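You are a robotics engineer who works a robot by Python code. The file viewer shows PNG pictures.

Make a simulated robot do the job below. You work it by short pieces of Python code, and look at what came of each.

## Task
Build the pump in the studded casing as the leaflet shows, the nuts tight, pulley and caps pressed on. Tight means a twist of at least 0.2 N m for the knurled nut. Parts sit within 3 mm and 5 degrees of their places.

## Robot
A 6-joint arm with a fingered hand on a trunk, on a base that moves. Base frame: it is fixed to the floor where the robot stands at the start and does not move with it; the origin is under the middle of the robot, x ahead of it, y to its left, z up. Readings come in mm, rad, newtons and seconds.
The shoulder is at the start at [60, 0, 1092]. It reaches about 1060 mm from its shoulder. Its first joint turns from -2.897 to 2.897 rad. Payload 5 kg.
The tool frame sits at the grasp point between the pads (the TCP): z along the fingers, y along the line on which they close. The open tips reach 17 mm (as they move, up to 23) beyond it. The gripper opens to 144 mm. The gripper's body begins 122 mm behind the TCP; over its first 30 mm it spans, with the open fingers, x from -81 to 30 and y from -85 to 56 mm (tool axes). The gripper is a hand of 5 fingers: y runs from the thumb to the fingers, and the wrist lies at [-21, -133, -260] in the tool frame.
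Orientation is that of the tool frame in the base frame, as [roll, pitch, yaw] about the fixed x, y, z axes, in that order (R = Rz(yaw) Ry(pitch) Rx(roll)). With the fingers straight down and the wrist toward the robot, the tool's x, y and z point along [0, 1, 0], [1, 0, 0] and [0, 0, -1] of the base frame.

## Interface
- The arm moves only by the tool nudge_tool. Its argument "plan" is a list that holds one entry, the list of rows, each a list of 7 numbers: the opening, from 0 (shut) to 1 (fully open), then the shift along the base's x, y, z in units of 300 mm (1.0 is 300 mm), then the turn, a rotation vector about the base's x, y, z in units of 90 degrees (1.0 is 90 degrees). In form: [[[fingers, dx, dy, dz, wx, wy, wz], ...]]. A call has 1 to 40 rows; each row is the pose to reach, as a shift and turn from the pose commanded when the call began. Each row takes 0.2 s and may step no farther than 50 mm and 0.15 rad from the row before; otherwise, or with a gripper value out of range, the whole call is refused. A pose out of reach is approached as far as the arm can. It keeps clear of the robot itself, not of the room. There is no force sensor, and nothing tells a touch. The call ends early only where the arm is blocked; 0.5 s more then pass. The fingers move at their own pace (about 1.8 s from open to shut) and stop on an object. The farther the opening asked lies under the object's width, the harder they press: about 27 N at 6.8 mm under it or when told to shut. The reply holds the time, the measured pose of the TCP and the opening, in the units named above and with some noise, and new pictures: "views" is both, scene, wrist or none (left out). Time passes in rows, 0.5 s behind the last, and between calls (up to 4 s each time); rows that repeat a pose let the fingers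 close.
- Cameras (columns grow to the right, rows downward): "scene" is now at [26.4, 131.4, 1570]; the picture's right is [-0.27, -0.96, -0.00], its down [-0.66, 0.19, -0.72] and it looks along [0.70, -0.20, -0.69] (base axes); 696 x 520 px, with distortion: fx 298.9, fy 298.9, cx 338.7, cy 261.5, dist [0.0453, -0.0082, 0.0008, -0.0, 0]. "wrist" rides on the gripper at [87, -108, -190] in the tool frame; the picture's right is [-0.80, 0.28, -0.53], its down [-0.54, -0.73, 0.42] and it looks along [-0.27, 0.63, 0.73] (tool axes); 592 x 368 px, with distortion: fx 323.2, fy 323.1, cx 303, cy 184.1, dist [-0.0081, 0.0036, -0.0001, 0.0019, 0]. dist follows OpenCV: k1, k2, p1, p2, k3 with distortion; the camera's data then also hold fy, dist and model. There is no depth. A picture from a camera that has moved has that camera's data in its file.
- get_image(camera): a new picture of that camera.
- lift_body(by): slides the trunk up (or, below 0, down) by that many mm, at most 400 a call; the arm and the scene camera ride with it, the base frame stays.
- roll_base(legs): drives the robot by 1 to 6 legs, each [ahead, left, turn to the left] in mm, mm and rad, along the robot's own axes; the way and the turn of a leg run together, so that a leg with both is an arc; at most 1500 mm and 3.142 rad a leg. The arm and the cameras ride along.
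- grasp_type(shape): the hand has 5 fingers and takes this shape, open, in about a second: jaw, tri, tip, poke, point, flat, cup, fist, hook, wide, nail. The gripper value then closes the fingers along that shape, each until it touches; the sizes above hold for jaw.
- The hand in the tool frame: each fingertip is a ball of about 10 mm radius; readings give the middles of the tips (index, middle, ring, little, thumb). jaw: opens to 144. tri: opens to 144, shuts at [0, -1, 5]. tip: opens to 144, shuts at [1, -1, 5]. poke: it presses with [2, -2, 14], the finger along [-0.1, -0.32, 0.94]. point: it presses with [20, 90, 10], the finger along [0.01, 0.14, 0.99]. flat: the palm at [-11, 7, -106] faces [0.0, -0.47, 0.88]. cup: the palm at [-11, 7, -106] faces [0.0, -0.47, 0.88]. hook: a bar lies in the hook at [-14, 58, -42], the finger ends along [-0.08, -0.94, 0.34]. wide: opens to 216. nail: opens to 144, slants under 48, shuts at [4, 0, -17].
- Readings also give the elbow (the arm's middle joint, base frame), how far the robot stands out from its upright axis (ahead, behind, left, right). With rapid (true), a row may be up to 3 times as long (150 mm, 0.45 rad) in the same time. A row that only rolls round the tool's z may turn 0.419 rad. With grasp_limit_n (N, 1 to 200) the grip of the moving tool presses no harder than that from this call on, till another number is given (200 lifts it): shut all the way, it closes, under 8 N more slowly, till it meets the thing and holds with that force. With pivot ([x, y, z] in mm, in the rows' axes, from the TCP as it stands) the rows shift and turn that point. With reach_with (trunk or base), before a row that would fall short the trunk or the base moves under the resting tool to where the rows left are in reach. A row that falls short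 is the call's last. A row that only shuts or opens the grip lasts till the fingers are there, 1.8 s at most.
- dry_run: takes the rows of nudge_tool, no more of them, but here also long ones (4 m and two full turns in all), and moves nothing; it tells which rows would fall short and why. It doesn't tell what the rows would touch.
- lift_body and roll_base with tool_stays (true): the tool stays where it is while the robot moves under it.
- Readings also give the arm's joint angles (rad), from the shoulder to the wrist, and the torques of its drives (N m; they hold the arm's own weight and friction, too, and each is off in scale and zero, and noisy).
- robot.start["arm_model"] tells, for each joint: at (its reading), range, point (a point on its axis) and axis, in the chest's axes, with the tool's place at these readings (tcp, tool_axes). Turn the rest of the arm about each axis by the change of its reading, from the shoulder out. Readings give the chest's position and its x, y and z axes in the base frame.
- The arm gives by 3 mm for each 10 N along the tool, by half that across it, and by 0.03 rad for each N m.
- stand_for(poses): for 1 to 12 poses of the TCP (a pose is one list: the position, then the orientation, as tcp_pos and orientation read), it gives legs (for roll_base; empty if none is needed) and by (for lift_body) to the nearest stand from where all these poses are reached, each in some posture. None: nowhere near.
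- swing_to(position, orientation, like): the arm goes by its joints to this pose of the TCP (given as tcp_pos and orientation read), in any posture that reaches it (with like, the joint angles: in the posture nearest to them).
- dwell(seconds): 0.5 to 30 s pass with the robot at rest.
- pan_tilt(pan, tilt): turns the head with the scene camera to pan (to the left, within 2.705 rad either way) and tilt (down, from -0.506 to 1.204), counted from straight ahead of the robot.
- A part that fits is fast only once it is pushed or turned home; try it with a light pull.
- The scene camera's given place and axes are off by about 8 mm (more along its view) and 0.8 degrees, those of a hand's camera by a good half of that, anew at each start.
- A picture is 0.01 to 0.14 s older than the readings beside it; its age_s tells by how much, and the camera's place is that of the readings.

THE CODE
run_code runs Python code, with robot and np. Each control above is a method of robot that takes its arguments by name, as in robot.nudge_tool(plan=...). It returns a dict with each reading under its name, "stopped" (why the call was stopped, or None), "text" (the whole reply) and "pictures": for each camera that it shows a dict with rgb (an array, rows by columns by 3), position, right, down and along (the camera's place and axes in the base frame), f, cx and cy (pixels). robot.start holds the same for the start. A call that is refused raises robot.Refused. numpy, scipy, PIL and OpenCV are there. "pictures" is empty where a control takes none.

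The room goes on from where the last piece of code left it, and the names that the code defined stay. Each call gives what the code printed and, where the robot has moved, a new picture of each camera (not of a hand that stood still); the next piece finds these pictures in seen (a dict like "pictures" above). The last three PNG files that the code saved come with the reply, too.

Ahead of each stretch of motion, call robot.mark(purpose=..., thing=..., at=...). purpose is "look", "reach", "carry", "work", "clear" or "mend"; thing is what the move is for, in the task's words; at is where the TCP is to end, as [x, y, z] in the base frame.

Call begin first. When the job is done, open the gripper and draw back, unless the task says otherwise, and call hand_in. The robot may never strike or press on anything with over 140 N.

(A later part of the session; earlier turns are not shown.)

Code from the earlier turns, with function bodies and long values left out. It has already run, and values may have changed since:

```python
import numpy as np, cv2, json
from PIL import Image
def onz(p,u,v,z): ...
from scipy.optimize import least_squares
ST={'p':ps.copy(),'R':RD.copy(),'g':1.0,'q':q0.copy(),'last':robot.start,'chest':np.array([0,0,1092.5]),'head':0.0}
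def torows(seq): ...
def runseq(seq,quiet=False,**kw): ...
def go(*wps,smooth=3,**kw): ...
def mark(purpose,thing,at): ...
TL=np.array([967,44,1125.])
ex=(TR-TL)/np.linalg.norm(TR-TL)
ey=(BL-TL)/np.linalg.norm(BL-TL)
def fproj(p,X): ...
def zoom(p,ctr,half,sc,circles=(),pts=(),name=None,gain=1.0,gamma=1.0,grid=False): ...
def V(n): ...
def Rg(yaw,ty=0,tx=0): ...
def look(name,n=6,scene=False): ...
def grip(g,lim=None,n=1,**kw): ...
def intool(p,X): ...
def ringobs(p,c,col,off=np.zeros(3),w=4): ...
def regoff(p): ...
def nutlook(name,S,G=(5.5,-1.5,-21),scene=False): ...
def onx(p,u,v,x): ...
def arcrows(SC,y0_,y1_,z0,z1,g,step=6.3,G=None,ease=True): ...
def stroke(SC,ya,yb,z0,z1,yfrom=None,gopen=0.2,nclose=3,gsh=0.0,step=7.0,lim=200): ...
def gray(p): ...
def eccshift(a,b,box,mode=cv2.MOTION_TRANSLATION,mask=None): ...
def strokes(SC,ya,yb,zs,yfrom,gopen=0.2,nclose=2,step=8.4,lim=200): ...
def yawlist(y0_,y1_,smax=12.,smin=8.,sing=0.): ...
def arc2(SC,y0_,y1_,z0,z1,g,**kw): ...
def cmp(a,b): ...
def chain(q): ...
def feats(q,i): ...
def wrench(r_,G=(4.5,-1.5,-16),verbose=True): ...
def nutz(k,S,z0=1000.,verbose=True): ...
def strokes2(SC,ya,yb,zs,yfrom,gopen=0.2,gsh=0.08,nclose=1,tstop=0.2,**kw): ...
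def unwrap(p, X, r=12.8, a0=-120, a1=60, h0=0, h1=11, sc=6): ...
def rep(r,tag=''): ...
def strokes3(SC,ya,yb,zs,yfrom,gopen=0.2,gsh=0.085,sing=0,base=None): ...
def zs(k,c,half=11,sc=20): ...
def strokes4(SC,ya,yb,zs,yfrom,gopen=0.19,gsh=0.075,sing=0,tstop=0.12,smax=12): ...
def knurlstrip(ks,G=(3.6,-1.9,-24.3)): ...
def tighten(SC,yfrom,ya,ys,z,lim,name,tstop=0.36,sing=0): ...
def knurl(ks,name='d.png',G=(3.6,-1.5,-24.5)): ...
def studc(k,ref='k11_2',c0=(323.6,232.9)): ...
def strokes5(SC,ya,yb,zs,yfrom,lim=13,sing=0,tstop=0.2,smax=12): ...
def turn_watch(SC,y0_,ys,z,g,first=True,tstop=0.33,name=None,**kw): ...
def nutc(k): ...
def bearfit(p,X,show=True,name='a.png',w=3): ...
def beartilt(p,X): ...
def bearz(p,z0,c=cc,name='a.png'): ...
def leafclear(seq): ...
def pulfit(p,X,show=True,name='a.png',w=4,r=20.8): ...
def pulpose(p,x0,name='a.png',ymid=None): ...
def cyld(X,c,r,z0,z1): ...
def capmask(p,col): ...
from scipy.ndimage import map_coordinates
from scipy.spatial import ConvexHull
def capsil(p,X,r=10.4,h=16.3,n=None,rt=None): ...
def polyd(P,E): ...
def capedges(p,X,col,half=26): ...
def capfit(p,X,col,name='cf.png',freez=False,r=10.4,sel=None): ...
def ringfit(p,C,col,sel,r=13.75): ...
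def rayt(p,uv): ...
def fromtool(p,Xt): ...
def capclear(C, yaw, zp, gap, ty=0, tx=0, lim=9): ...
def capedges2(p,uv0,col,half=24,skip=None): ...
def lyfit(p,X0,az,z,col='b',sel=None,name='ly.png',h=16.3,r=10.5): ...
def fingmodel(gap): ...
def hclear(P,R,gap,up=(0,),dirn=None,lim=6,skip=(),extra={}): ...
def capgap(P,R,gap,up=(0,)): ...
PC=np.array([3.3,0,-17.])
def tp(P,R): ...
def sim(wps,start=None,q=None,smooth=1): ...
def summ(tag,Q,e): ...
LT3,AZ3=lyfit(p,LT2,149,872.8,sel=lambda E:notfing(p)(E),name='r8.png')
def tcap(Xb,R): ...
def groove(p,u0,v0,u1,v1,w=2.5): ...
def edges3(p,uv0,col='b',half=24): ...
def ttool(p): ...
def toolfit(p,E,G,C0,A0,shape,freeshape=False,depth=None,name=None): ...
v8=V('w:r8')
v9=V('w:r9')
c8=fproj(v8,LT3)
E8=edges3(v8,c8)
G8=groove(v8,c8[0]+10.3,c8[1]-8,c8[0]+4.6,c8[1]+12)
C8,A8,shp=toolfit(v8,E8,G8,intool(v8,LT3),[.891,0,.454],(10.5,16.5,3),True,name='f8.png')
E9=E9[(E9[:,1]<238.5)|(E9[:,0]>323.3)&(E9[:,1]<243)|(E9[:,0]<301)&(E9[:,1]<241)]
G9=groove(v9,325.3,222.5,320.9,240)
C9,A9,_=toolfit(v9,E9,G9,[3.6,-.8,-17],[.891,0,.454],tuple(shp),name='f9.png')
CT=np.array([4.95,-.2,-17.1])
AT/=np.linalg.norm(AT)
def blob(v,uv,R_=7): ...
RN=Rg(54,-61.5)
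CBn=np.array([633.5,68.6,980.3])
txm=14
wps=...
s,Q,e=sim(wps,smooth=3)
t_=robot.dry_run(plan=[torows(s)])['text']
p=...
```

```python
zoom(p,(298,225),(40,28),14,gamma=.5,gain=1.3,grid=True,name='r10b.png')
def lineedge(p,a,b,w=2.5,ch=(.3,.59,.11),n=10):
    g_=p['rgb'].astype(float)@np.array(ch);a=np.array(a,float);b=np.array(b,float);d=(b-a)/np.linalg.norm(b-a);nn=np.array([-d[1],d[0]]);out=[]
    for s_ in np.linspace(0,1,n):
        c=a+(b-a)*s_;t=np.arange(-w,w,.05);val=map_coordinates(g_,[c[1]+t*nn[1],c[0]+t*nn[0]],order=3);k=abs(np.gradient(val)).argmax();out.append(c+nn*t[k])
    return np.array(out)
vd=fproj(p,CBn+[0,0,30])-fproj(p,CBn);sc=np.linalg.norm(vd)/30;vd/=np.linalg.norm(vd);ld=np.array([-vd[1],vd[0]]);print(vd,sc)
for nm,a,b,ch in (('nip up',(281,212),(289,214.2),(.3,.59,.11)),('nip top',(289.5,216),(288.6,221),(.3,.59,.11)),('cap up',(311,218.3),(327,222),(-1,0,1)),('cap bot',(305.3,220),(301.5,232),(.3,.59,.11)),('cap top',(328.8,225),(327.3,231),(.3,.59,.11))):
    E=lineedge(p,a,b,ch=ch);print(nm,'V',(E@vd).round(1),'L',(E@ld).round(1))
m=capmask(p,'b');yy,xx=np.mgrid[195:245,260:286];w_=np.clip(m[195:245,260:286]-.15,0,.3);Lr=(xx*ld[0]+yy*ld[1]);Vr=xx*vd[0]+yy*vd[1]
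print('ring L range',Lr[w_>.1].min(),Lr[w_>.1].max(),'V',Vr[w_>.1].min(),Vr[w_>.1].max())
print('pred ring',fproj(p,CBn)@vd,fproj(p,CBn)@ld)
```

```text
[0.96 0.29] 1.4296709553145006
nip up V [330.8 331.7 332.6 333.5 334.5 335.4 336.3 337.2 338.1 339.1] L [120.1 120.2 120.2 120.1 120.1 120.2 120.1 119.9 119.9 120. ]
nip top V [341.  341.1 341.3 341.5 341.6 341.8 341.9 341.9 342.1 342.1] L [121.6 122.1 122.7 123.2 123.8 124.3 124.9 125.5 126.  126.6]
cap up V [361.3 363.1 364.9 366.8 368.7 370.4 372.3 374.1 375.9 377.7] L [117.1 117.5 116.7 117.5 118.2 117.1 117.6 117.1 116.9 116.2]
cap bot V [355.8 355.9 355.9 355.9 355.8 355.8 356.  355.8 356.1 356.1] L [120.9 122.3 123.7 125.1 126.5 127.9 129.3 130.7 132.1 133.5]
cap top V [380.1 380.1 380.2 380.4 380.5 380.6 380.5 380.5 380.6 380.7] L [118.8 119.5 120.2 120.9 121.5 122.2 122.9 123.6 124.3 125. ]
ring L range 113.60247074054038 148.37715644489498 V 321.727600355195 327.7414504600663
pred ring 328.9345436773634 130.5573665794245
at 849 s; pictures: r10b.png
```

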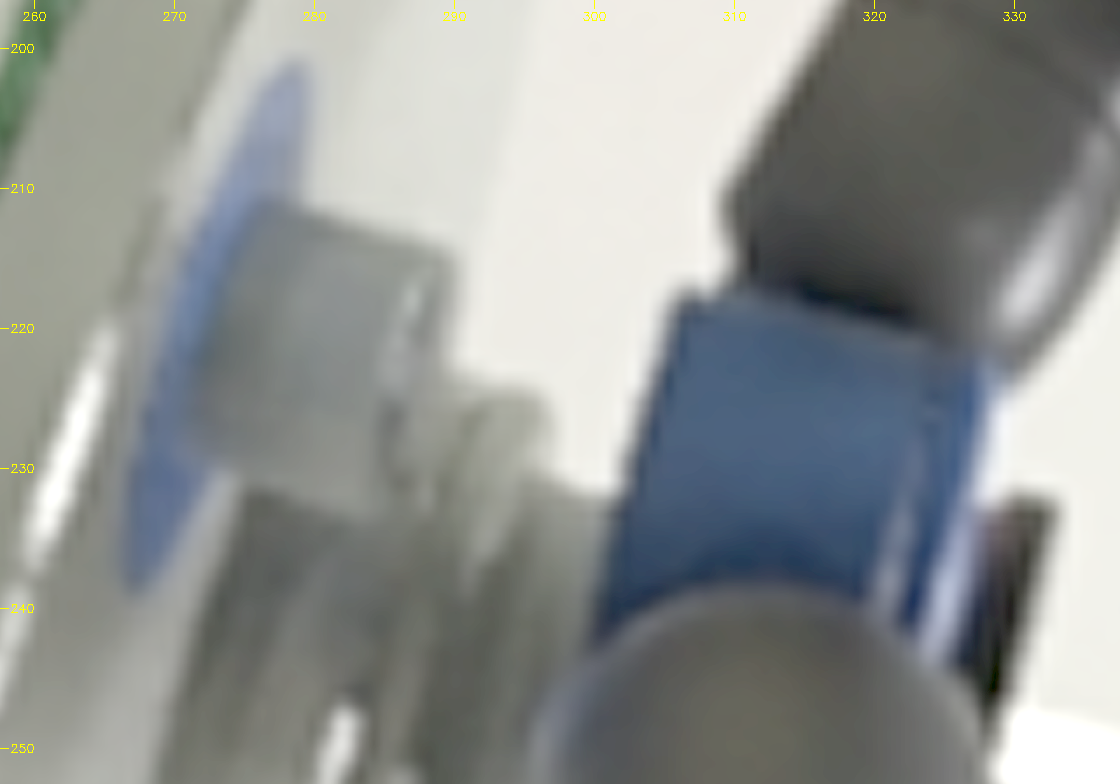

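```python
tg=ST['p']+[0.7,1.2,-9]
r=go((tg,None,None,3.1),smooth=1);rep(r)
p=look('r11')
zoom(p,(305,228),(40,28),14,gamma=.5,gain=1.3,grid=True,name='r11.png')
m=capmask(p,'b');yy,xx=np.mgrid[195:250,270:294];w_=m[195:250,270:294];Lr=(xx*ld[0]+yy*ld[1]);Vr=xx*vd[0]+yy*vd[1]
print('ring L range',Lr[w_>.25].min(),Lr[w_>.25].max(),'V',Vr[w_>.25].min(),Vr[w_>.25].max())
```

```text
t 849.7 stop None tcp [648.7  58.9 995.4] err [ 0.27 -0.91 -0.94] rerr [-0.1   0.03 -0.08] gap 13.9 q [-0.85  0.16  0.    2.3  -2.21  0.91  0.97] tq [  0.5  -18.53   0.43 -11.8   -1.53   2.33   0.09]
 F [-6.1 -7.9 -7.3] Tz 0.41 corr 0.29 tq7 0.09 gap 13.9 dx 1.6 [[3.9, 17.1, -16.2], [2.3, -20.1, -18.0]]
r11 given-cmd [-1.77 -0.35  0.23] meas-cmd [ 0.27 -0.91 -0.94] tips [[3.9, 17.1, -16.2], [2.3, -20.1, -18.0]]
ring L range 117.07262582776583 149.34912548321392 V 335.8378006346427 340.01661370573316
at 850 s; pictures: scene, wrist, r11.png
```

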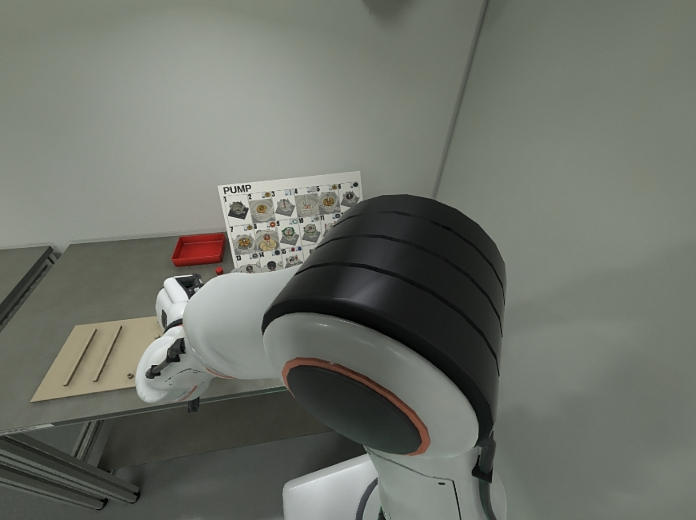

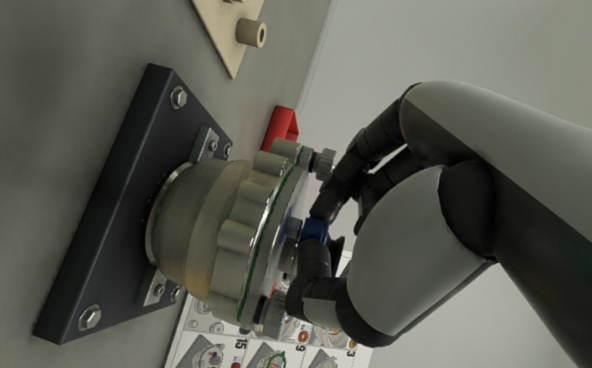

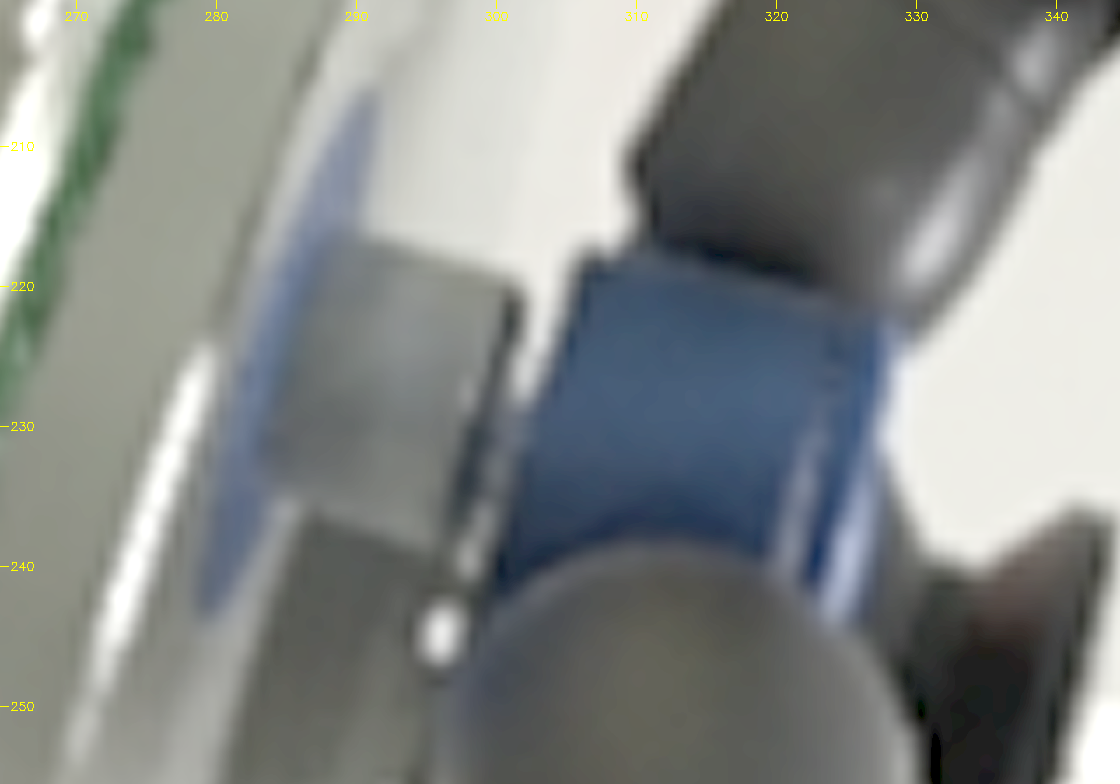

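```python
for n in ('r10','r11'):
    v=V('w:'+n);print(n,fromtool(v,CT+8.15*AT).round(2),v['tcp'])
for n,off in (('q6',[2.7,.2,-6]),('q7',[2.7,.2,-6]),('q8',[2.15,.65,-12.5]),('q9',[4.25,-1.25,-16.2])):
    v=V('w:'+n);print(n,fromtool(v,off).round(2))
print([robot.get_image(camera='wrist').get('tcp_pos') for i in range(5)])
v=V('w:r11')
a=zoom(v,(178,98),16,14,grid=True,gamma=.7);b=zoom(v,(91,318),16,14,grid=True,gamma=.7)
v=V('w:q14');c=zoom(v,(201,207),16,14,grid=True);d=zoom(v,(198,352),16,14,grid=True)
v=V('w:r2');e_=zoom(v,(173,331),16,14,grid=True);v=V('w:r8');f_=zoom(v,(262,106),16,14,grid=True)
Image.fromarray(np.vstack([np.hstack([a,c,e_]),np.hstack([b,d,f_])])).save('bolts.png')
```

```text
r10 [ 632.49   69.12 1000.59] [ 646.5   59.4 1004.2]
r11 [633.8   69.3  991.65] [648.7  58.9 995.4]
q6 [632.93  70.33 994.85]
q7 [633.07  68.75 989.41]
q8 [632.55  69.31 994.29]
q9 [631.95  69.   994.33]
[None, None, None, None, None]
at 850 s; pictures: bolts.png
```

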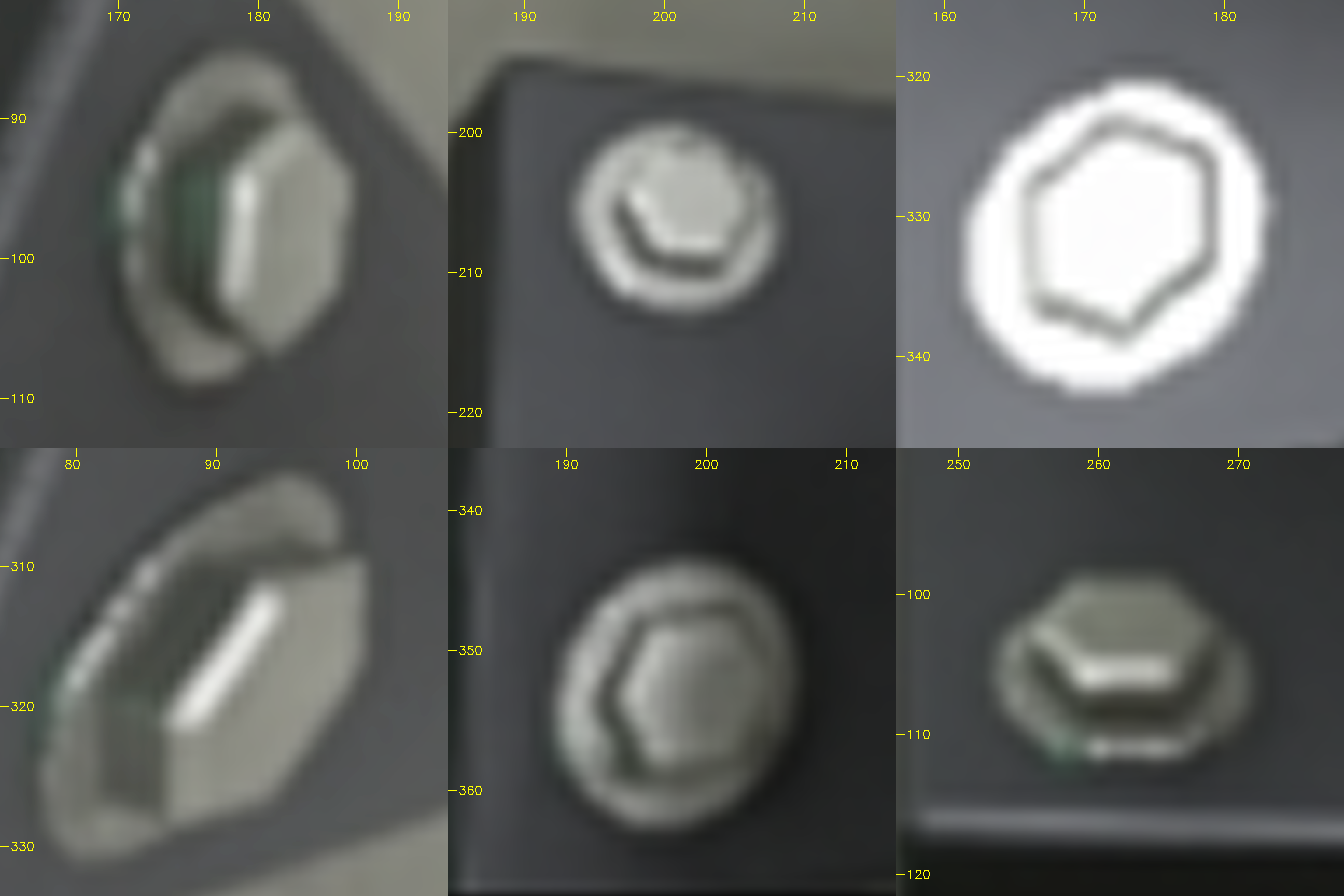

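```python
tg=ST['p']+[-0.5,0.6,-6]
r=go((tg,None,None,1.6),smooth=1);rep(r)
p=look('r12')
zoom(p,(308,228),(40,28),14,gamma=.5,gain=1.3,grid=True,name='r12.png');
```

```text
t 851.0 stop None tcp [648.4  59.7 991.8] err [ 0.47 -0.71  1.46] rerr [-0.1   0.03 -0.08] gap 10.9 q [-0.86  0.18  0.    2.3  -2.22  0.92  0.99] tq [ -0.16 -18.03   0.24 -11.12  -1.74   1.98   0.24]
 F [-4.3 -5.7 -6.7] Tz 0.44 corr 0.37 tq7 0.24 gap 10.9 dx 1.3 [[4.2, 13.7, -15.7], [2.9, -18.7, -17.9]]
r12 given-cmd [-1.54  0.16  0.25] meas-cmd [ 0.47 -0.71  1.46] tips [[4.2, 13.7, -15.7], [2.9, -18.7, -17.9]]
at 851 s; pictures: scene, wrist, r12.png
```

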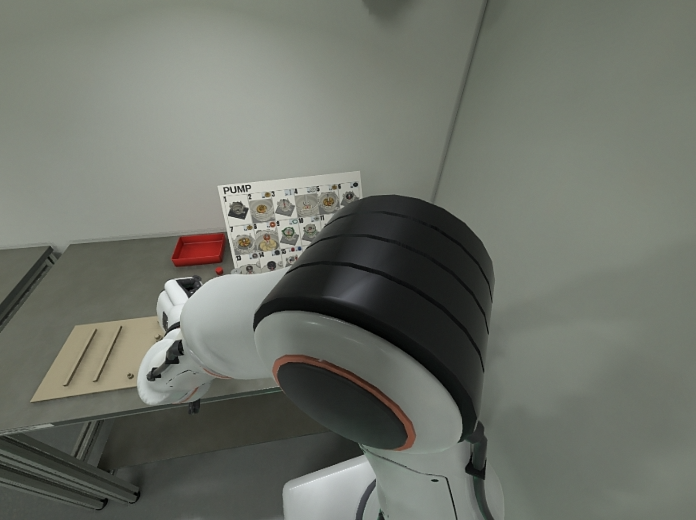

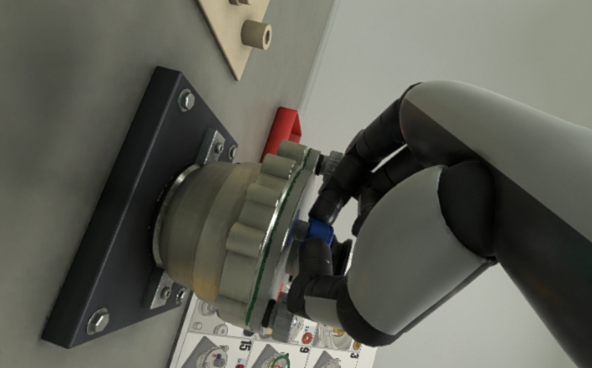

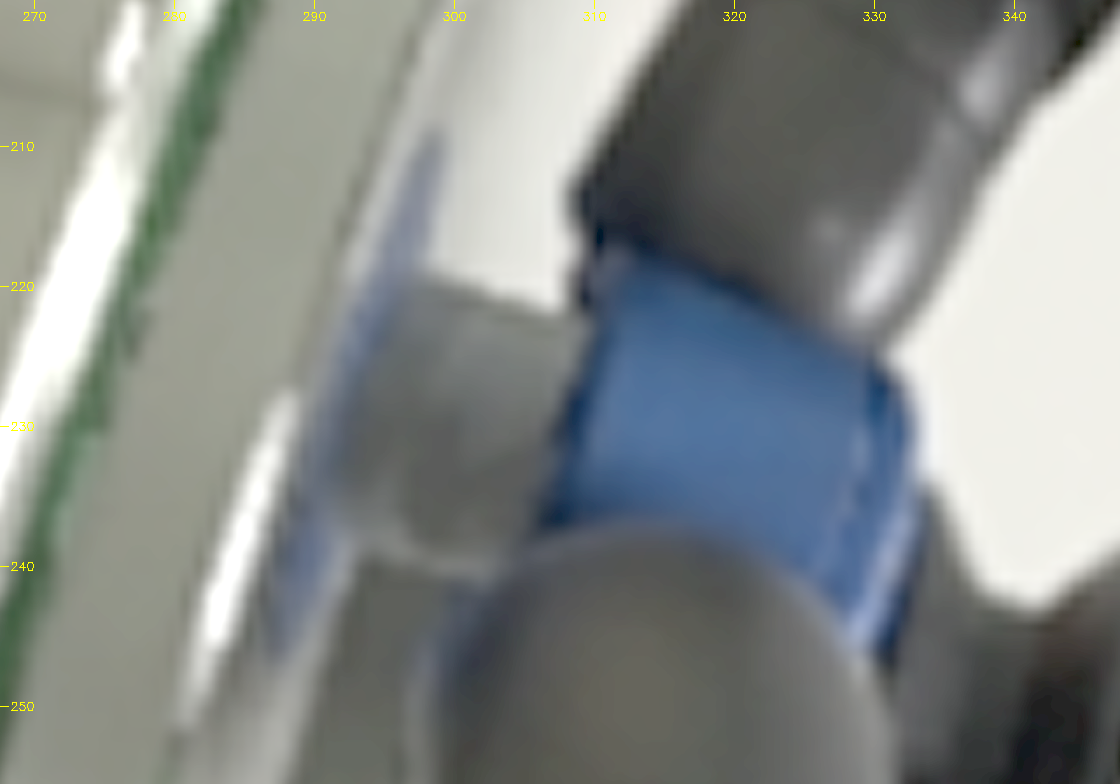

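```python
p0=ST['p'].copy();R=ST['R']
seq=[(p0+[-1.0,-.2,1.0],R,0),(p0+[-1.6,-.3,1.2],R,0),(p0+[-1.6,-.3,1.2],R,.12),(p0+[-1.6,-.3,1.2],R,.17)]
r=runseq(seq,grasp_limit_n=3);rep(r)
p=look('r13')
zoom(p,(308,228),(40,28),14,gamma=.5,gain=1.3,grid=True,name='r13.png');
```

```text
t 853.3 stop None tcp [645.3  59.5 990.8] err [-1.03 -0.61 -0.74] rerr [-0.03  0.12 -0.14] gap 23.5 q [-0.86  0.17  0.    2.31 -2.22  0.92  0.99] tq [ -0.14 -18.75   0.17 -12.92  -2.45   1.9    0.27]
 F [-5.4 -1.5 -5.1] Tz 0.46 corr 0.36 tq7 0.27 gap 23.5 dx 1.0 [[4.3, 21.2, -15.6], [3.3, -22.7, -18.3]]
r13 given-cmd [-3.03 -0.68 -0.95] meas-cmd [-1.03 -0.61 -0.74] tips [[4.3, 21.2, -15.6], [3.3, -22.7, -18.3]]
at 853 s; pictures: scene, wrist, r13.png
```

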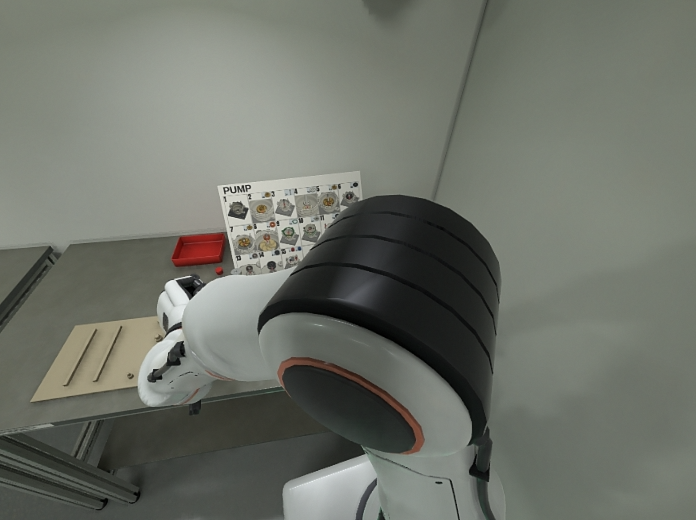

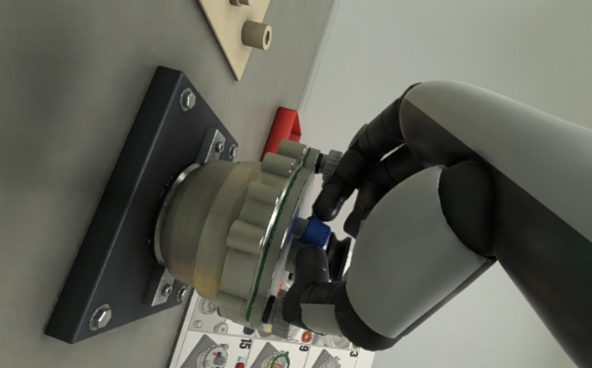

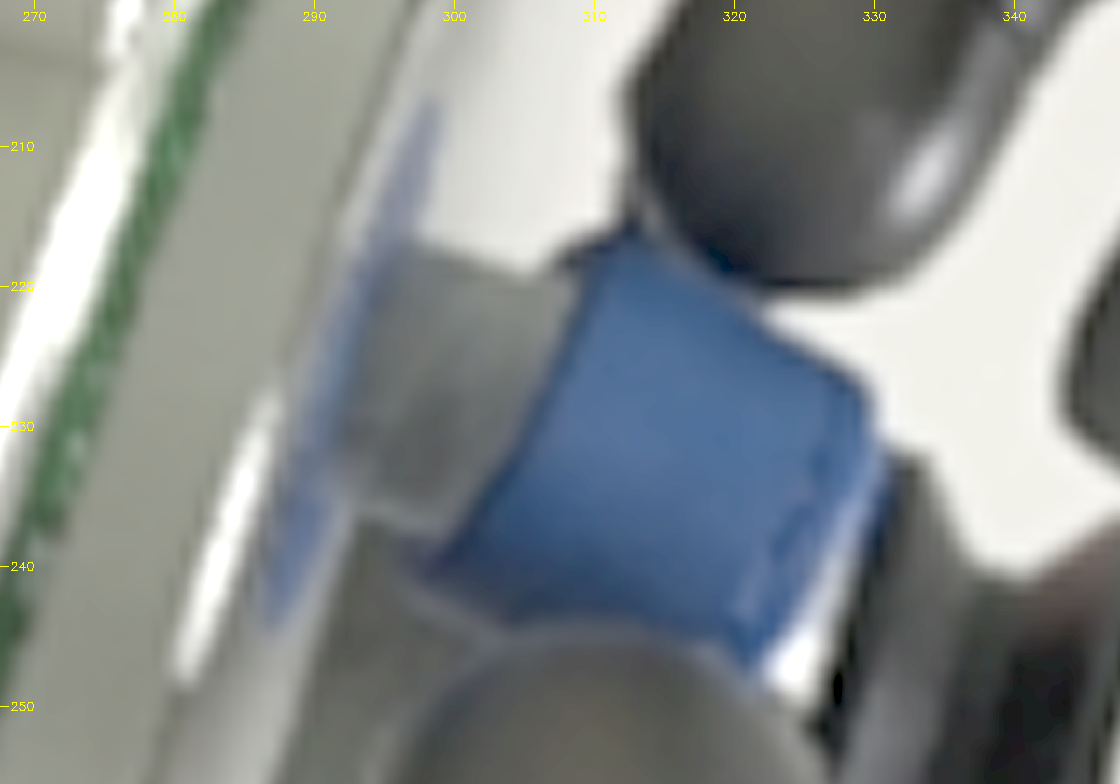

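```python
def az(a): return np.array([np.cos(np.radians(a)),np.sin(np.radians(a)),0.])
pin=fromtool(p,[3.8,-.75,-17]);print('pinch kin',pin,'L,V',fproj(p,pin)@ld,fproj(p,pin)@vd)
for nm,a,b in (('nip up',(298,217.3),(305,219.2)),('cap up',(322,222.3),(328,226))):
    E=lineedge(p,a,b);print(nm,'V',(E@vd).round(1),'L',(E@ld).round(1))
ray=pin-p['position'];print('view az',np.degrees(np.arctan2(ray[1],ray[0])))
print(ST['p']+ST['R']@[3.8,-.75,-17])
print(hclear([634,66.5,997.3],ST['R'],22,lim=9,skip=('nb',)),hclear([632.3,68.8,994],ST['R'],26,lim=9,skip=('nb',)))
```

```text
pinch kin [630.96  68.88 995.71] L,V 130.9841199663464 370.938202571947
nip up V [348.6 349.4 350.2 351.  351.8 352.6 353.4 354.2 355.  355.8] L [119.8 119.8 120.  119.9 119.9 119.9 119.9 119.9 119.9 119.7]
cap up V [373.  373.8 375.1 375.9 376.1 376.9 377.7 378.4 379.2 379.9] L [118.3 118.4 116.4 116.4 118.6 118.8 119.  119.1 119.4 119.6]
view az -5.050429623660962
[632.33  69.35 996.31]
{'TF': 2.0, 'Tcov': 7.7, 'IL': 1.0, 'Icov': 5.9} {'TF': 4.3, 'Tcov': 4.4, 'IL': 0.2, 'Icov': 2.6}
at 853 s; pictures: none, as the robot has not moved
```

```python
p1=ST['p']+[2.9,-1.8,1.0]
r=go((p1,None,.17,2),smooth=1)
r=grip(0,3,3);rep(r)
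p=look('r14')
zoom(p,(308,228),(40,28),14,gamma=.5,gain=1.3,grid=True,name='r14.png');print(fromtool(p,[3.8,-.75,-17]))
```

```text
t 854.2 stop None tcp [644.9  59.3 991.1] err [-4.33  0.99 -1.44] rerr [-0.12  0.04  0.5 ] gap 23.7 q [-0.85  0.16  0.    2.31 -2.23  0.9   0.99] tq [  1.27 -19.22   0.07 -13.98  -2.65   2.77   0.23]
t 855.4 stop None tcp [649.2  59.7 991.6] err [-0.03  1.39 -0.94] rerr [-0.03  0.12 -0.02] gap 16.1 q [-0.85  0.17  0.    2.31 -2.23  0.91  0.99] tq [  0.78 -17.66   0.35 -11.92  -1.49   2.97   0.05]
 F [-7.7 -9.1 -7.9] Tz 0.46 corr 0.32 tq7 0.05 gap 16.1 dx 1.1 [[3.8, 17.8, -16.0], [2.7, -20.1, -17.6]]
r14 given-cmd [-1.35  1.94  0.16] meas-cmd [-0.03  1.39 -0.94] tips [[3.8, 17.8, -16.0], [2.7, -20.1, -17.6]]
[634.82  68.77 996.97]
at 855 s; pictures: scene, wrist, r14.png
```

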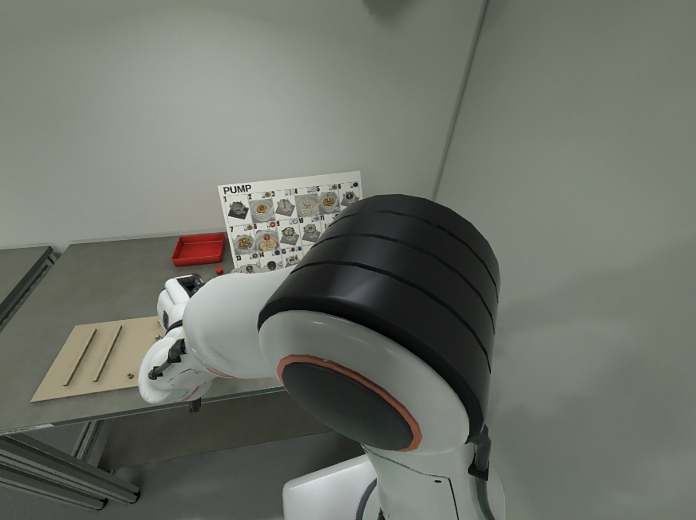

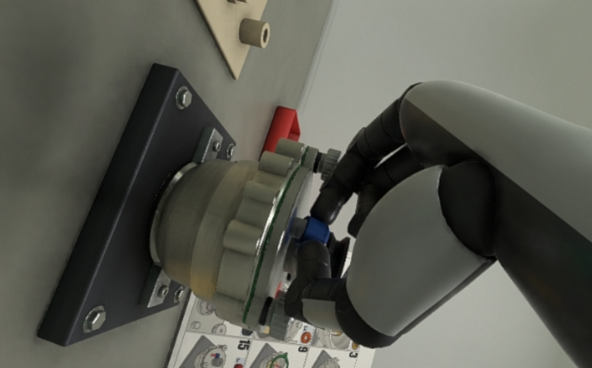

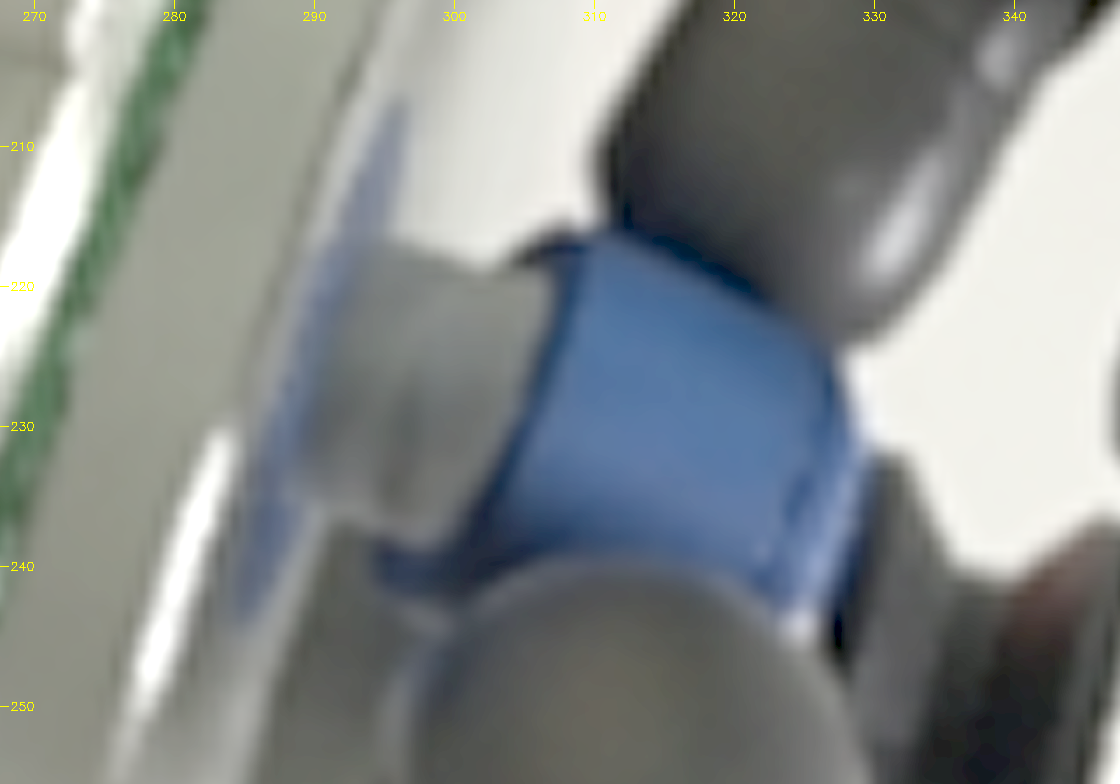

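```python
p1=ST['p']+[-3.0,1.9,0]
r=go((p1,None,None,1.3),smooth=1);rep(r)
p=look('r15')
zoom(p,(308,228),(40,28),14,gamma=.5,gain=1.3,grid=True,name='r15.png');print(fromtool(p,[3.8,-.75,-17]))
```

```text
t 856.4 stop None tcp [645.4  59.5 991.3] err [-0.83 -0.71 -1.24] rerr [ 0.06  0.05 -0.22] gap 16.0 q [-0.86  0.17  0.    2.31 -2.22  0.92  0.98] tq [  0.38 -18.21   0.48 -11.25  -1.43   2.46   0.1 ]
 F [-6.1 -8.7 -7.9] Tz 0.42 corr 0.32 tq7 0.1 gap 16.0 dx 1.1 [[3.8, 17.8, -16.0], [2.7, -20.1, -17.6]]
r15 given-cmd [-1.28  0.66 -1.12] meas-cmd [-0.83 -0.71 -1.24] tips [[3.8, 17.8, -16.0], [2.7, -20.1, -17.6]]
[631.5   69.36 996.44]
at 856 s; pictures: scene, wrist, r15.png
```

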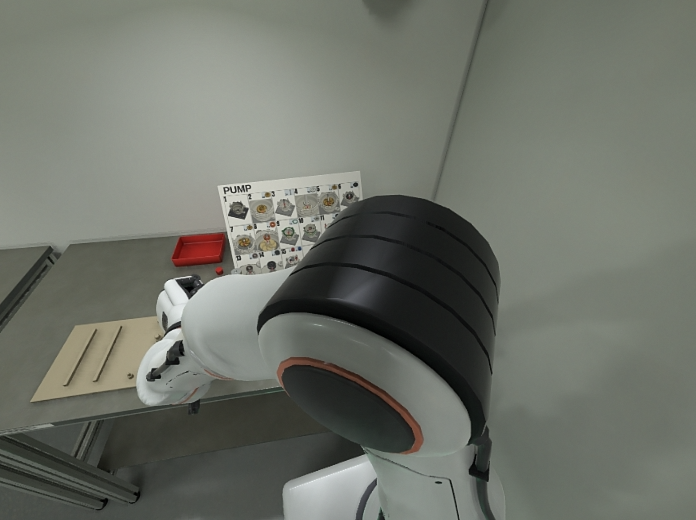

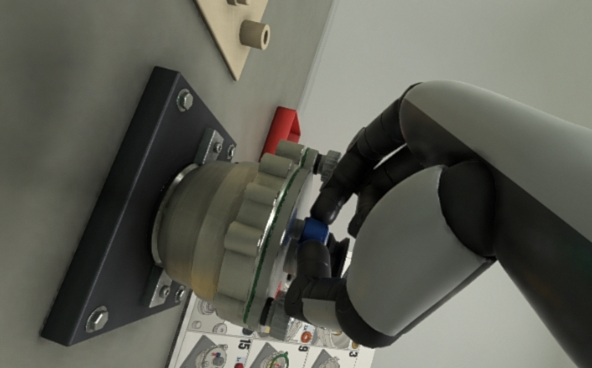

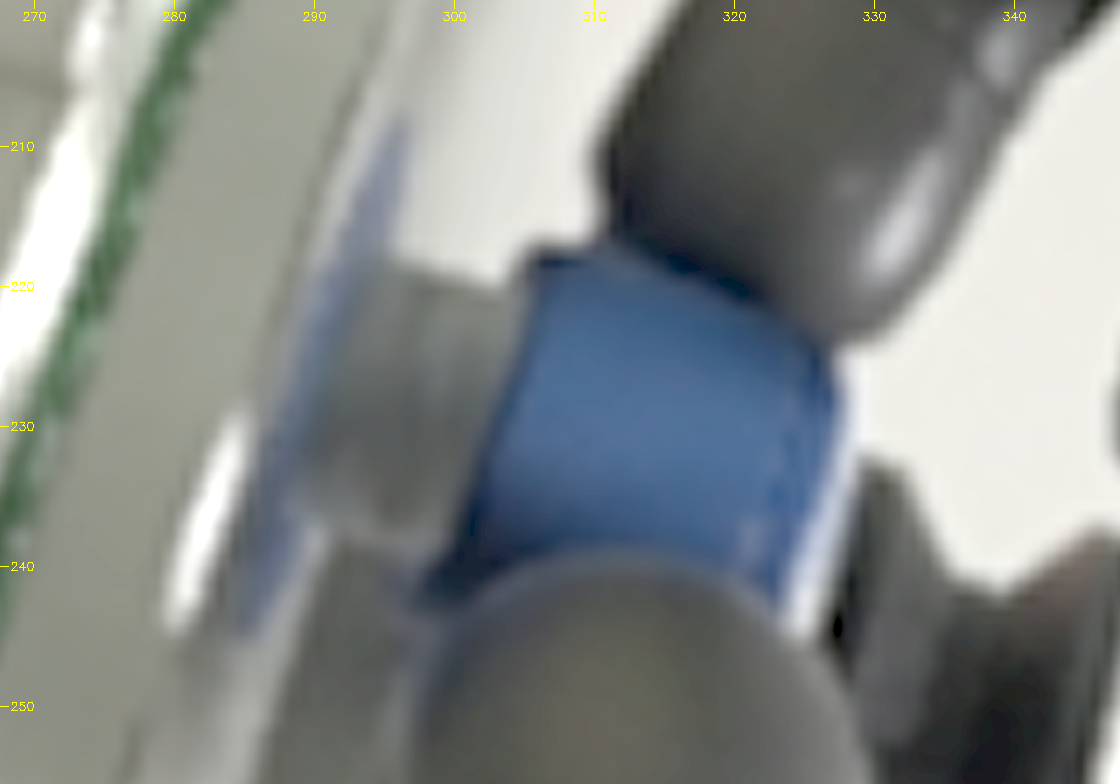

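```python
p1=ST['p']+[-.3,.4,-1.5];R=ST['R']
r=runseq([(p1,R,0),(p1,R,0),(p1,R,.13),(p1,R,.18)],grasp_limit_n=3);rep(r)
p=look('r16')
zoom(p,(308,228),(40,28),14,gamma=.5,gain=1.3,grid=True,name='r16.png');print(fromtool(p,[3.8,-.75,-17]))
```

```text
t 858.3 stop None tcp [644.3  58.5 990. ] err [-1.63 -2.11 -1.04] rerr [-0.08  0.15 -0.13] gap 24.6 q [-0.86  0.17  0.    2.31 -2.22  0.92  0.99] tq [ -0.2  -18.52   0.23 -12.8   -2.47   1.9    0.22]
 F [-5.5 -1.8 -5.3] Tz 0.40 corr 0.30 tq7 0.22 gap 24.6 dx 1.3 [[4.2, 21.4, -16.6], [2.9, -24.0, -17.7]]
r16 given-cmd [-2.37 -1.38 -0.46] meas-cmd [-1.63 -2.11 -1.04] tips [[4.2, 21.4, -16.6], [2.9, -24.0, -17.7]]
[630.49  68.49 995.23]
at 858 s; pictures: scene, wrist, r16.png
```

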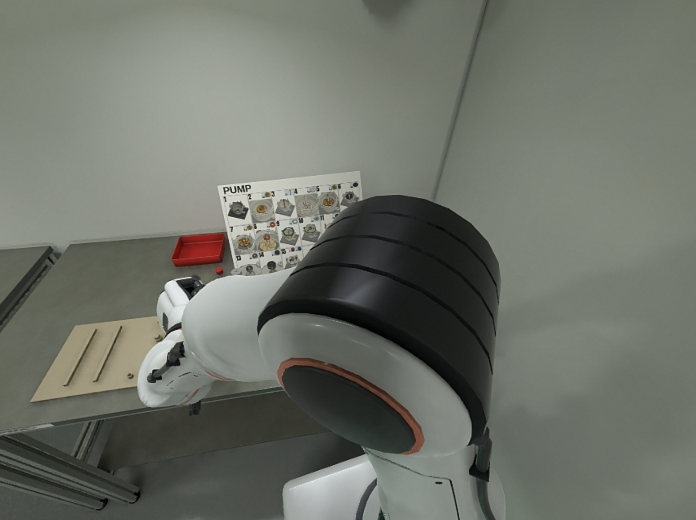

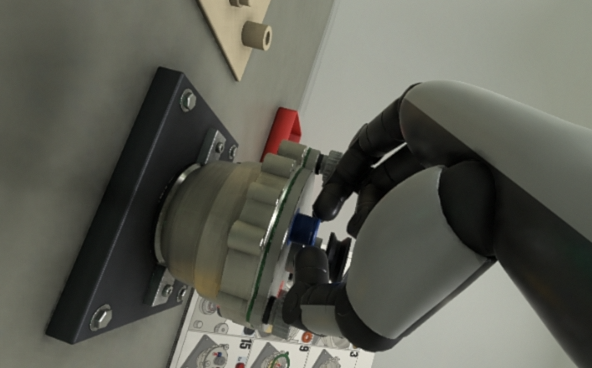

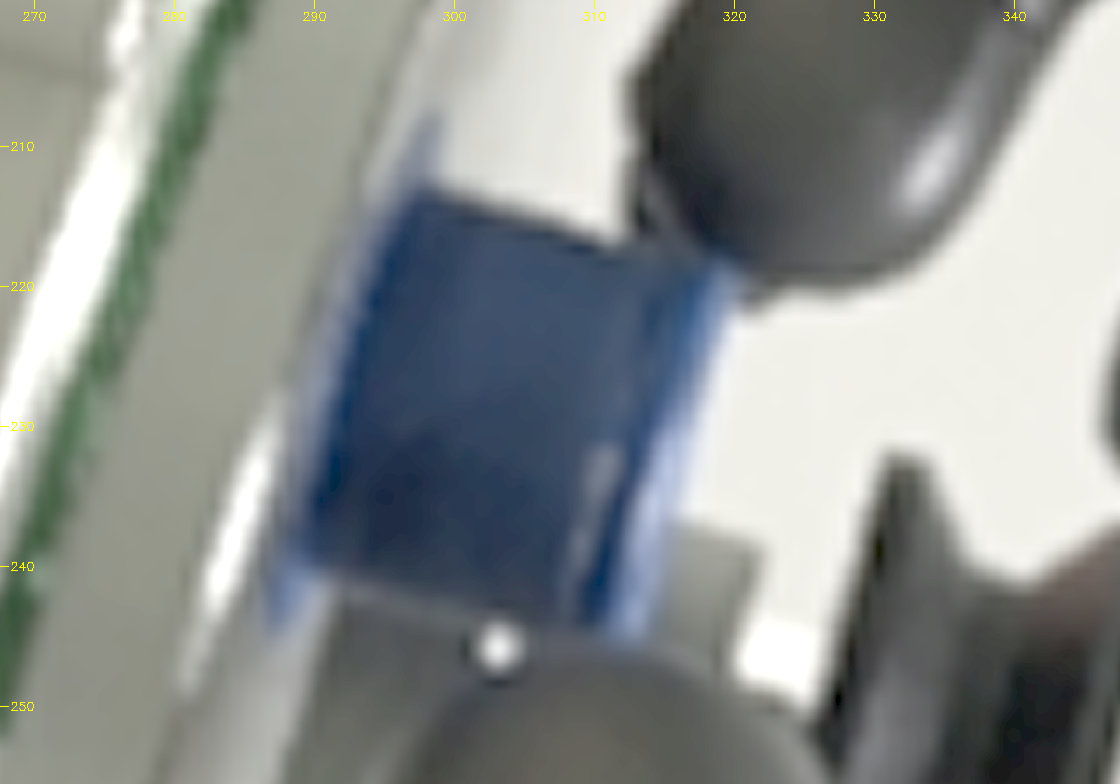

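```python
a=zoom(V('w:r4'),(165,85),(90,85),5,grid=True,gamma=.7)
b=zoom(V('w:r8'),(490,85),(90,85),5,grid=True,gamma=.7)
Image.fromarray(np.hstack([a,b])).save('lf1.png')
s=V('s:q1');a=zoom(s,(215,232),(56,56),8,grid=True,gamma=.8)
b=zoom(V('w:m1'),(535,312),(56,56),8,grid=True,gamma=.7)
Image.fromarray(np.hstack([a,b])).save('lf2.png')
```

```text
(ob)
at 858 s; pictures: lf1.png, lf2.png
```

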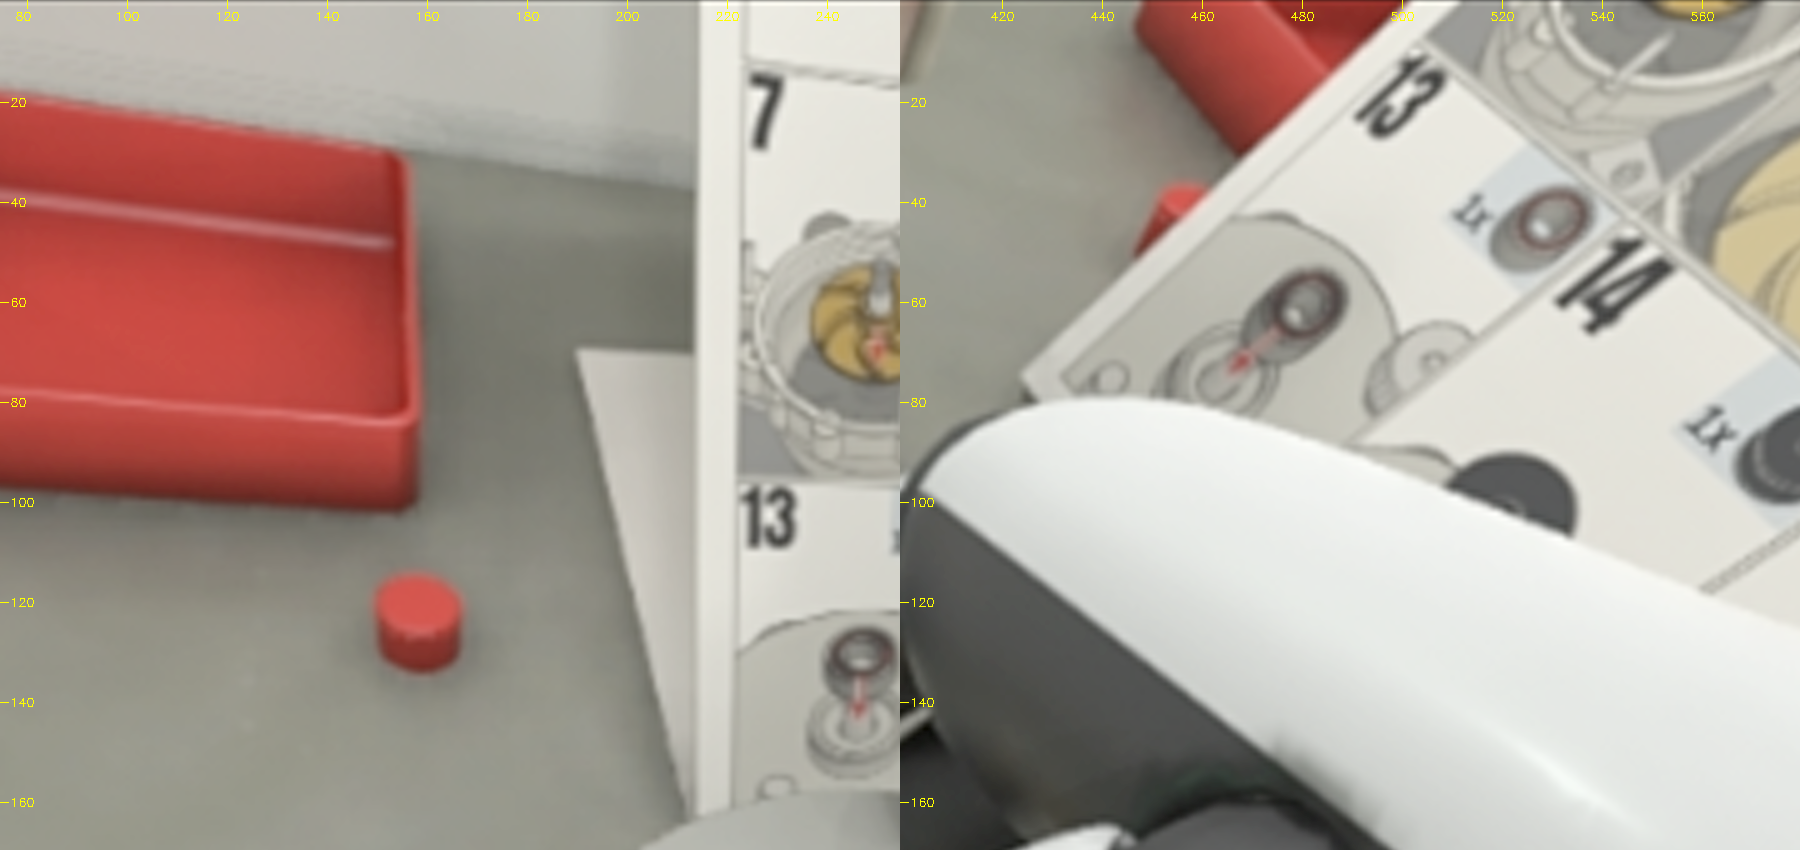

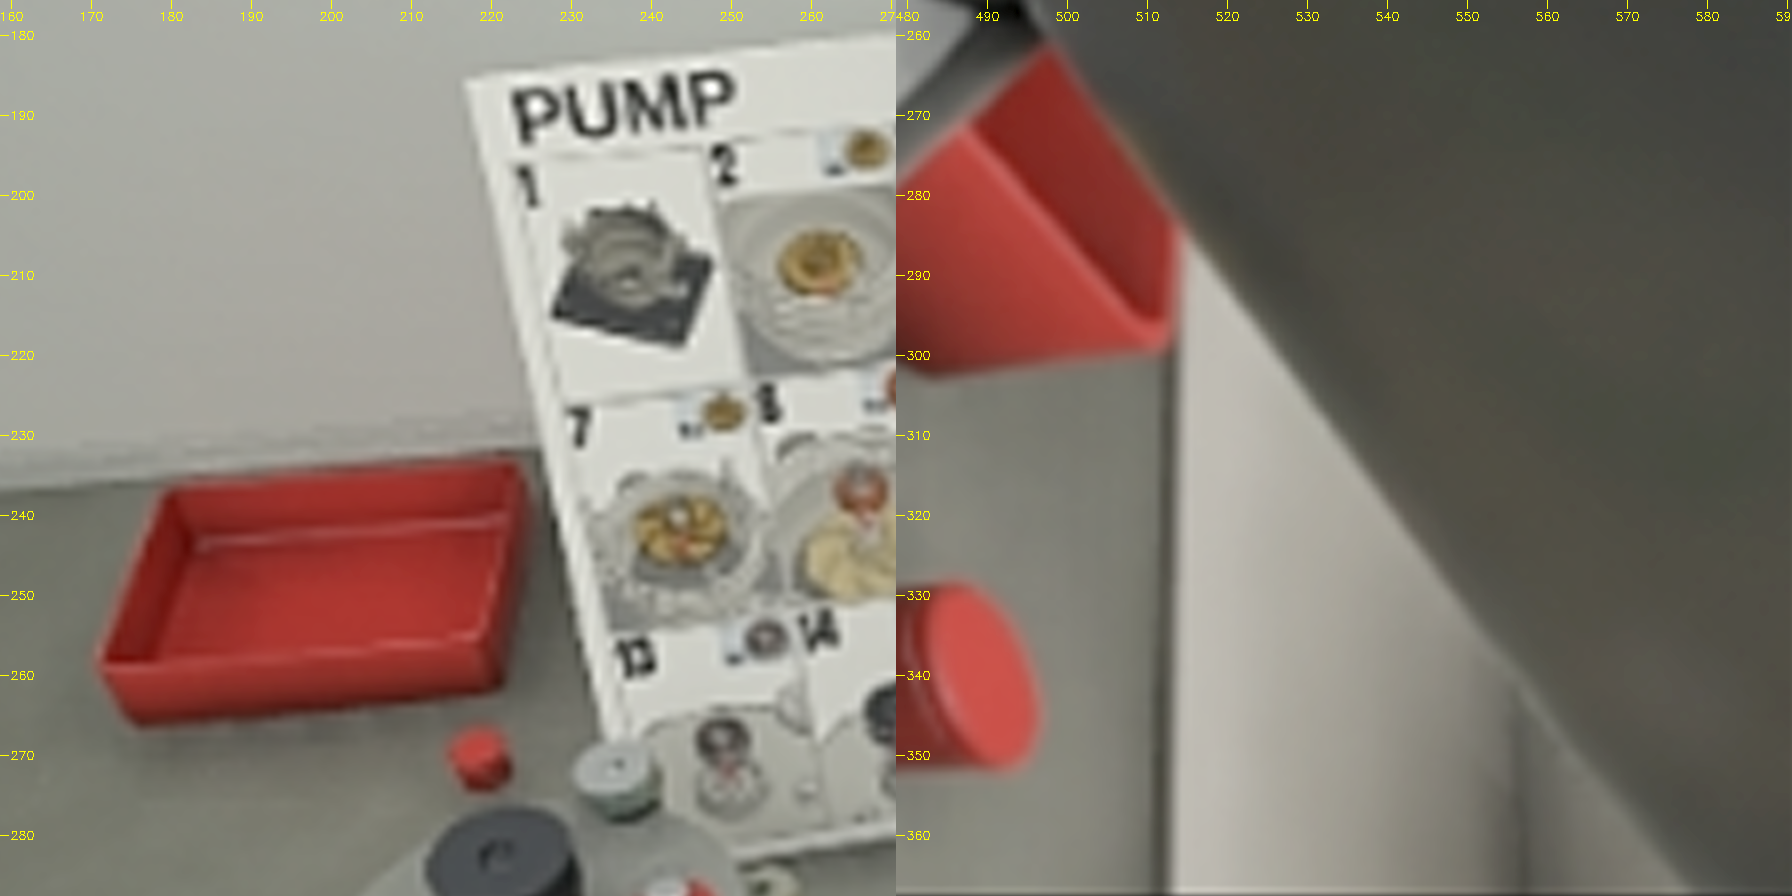

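```python
print(TL,ex,ey,TL+ey*305)
v4=V('w:r4');v8=V('w:r8');vs=V('s:q1');vm=V('w:m1')
print('foot corner',onz(v8,424,75,868),onz(v8,424,75,864))
print('plate corner',onz(v4,190,69.5,866),'plate edge',onz(v4,211,160,866),onz(vm,514,300,866),onz(vm,513,365,866))
print('tray bottom',onz(v4,157,102,862.3),onz(v4,76,98,862.3),onz(vs,221.5,262,862.3))
for z in (885,890,895): print('tray top',z,onz(v4,158,84,z),onz(vs,222,256,z),onz(vm,512,299,z))
print('cap',onz(v4,158,120.5,878.6),onz(vs,218.4,270,878.6),onz(vm,489.3,340,878.6))
# left edge as intersection of the planes seen from the views
def plane(v,a,b):
    c=v['position'];A=onz(v,*a,700)-c if onz(v,*a,700)[0]>c[0] else c-onz(v,*a,700);B=onz(v,*b,700)-c
    n=np.cross(A,B);n/=np.linalg.norm(n);return n,n@c
pl=[plane(v4,(214,5),(213.3,160)),plane(v8,(424,74),(499.5,0)),plane(vs,(217,186),(233.5,265))]
for z in (866,900,950,1000,1050,1120):
    A=np.array([n[:2] for n,d in pl]);b=np.array([d-n[2]*z for n,d in pl]);x,res=np.linalg.lstsq(A,b,rcond=None)[:2];print(z,x.round(1),(A@x-b).round(1))
```

```text
[ 967.   44. 1125.] [-0.05 -1.    0.  ] [-0.52  0.03 -0.86] [809.4   52.03 864.  ]
Traceback (most recent call last):
  File "code338", line 3, in <module>
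    print('foot corner',onz(v8,424,75,868),onz(v8,424,75,864))
                        ~~~^^^^^^^^^^^^^^^
  File "code2", line 10, in onz
    d=ray(p,u,v); o=np.array(p['position'],float); return o+d*(z-o[2])/d[2]
TypeError: 'numpy.ndarray' object is not callable
at 858 s; pictures: none, as the robot has not moved
```

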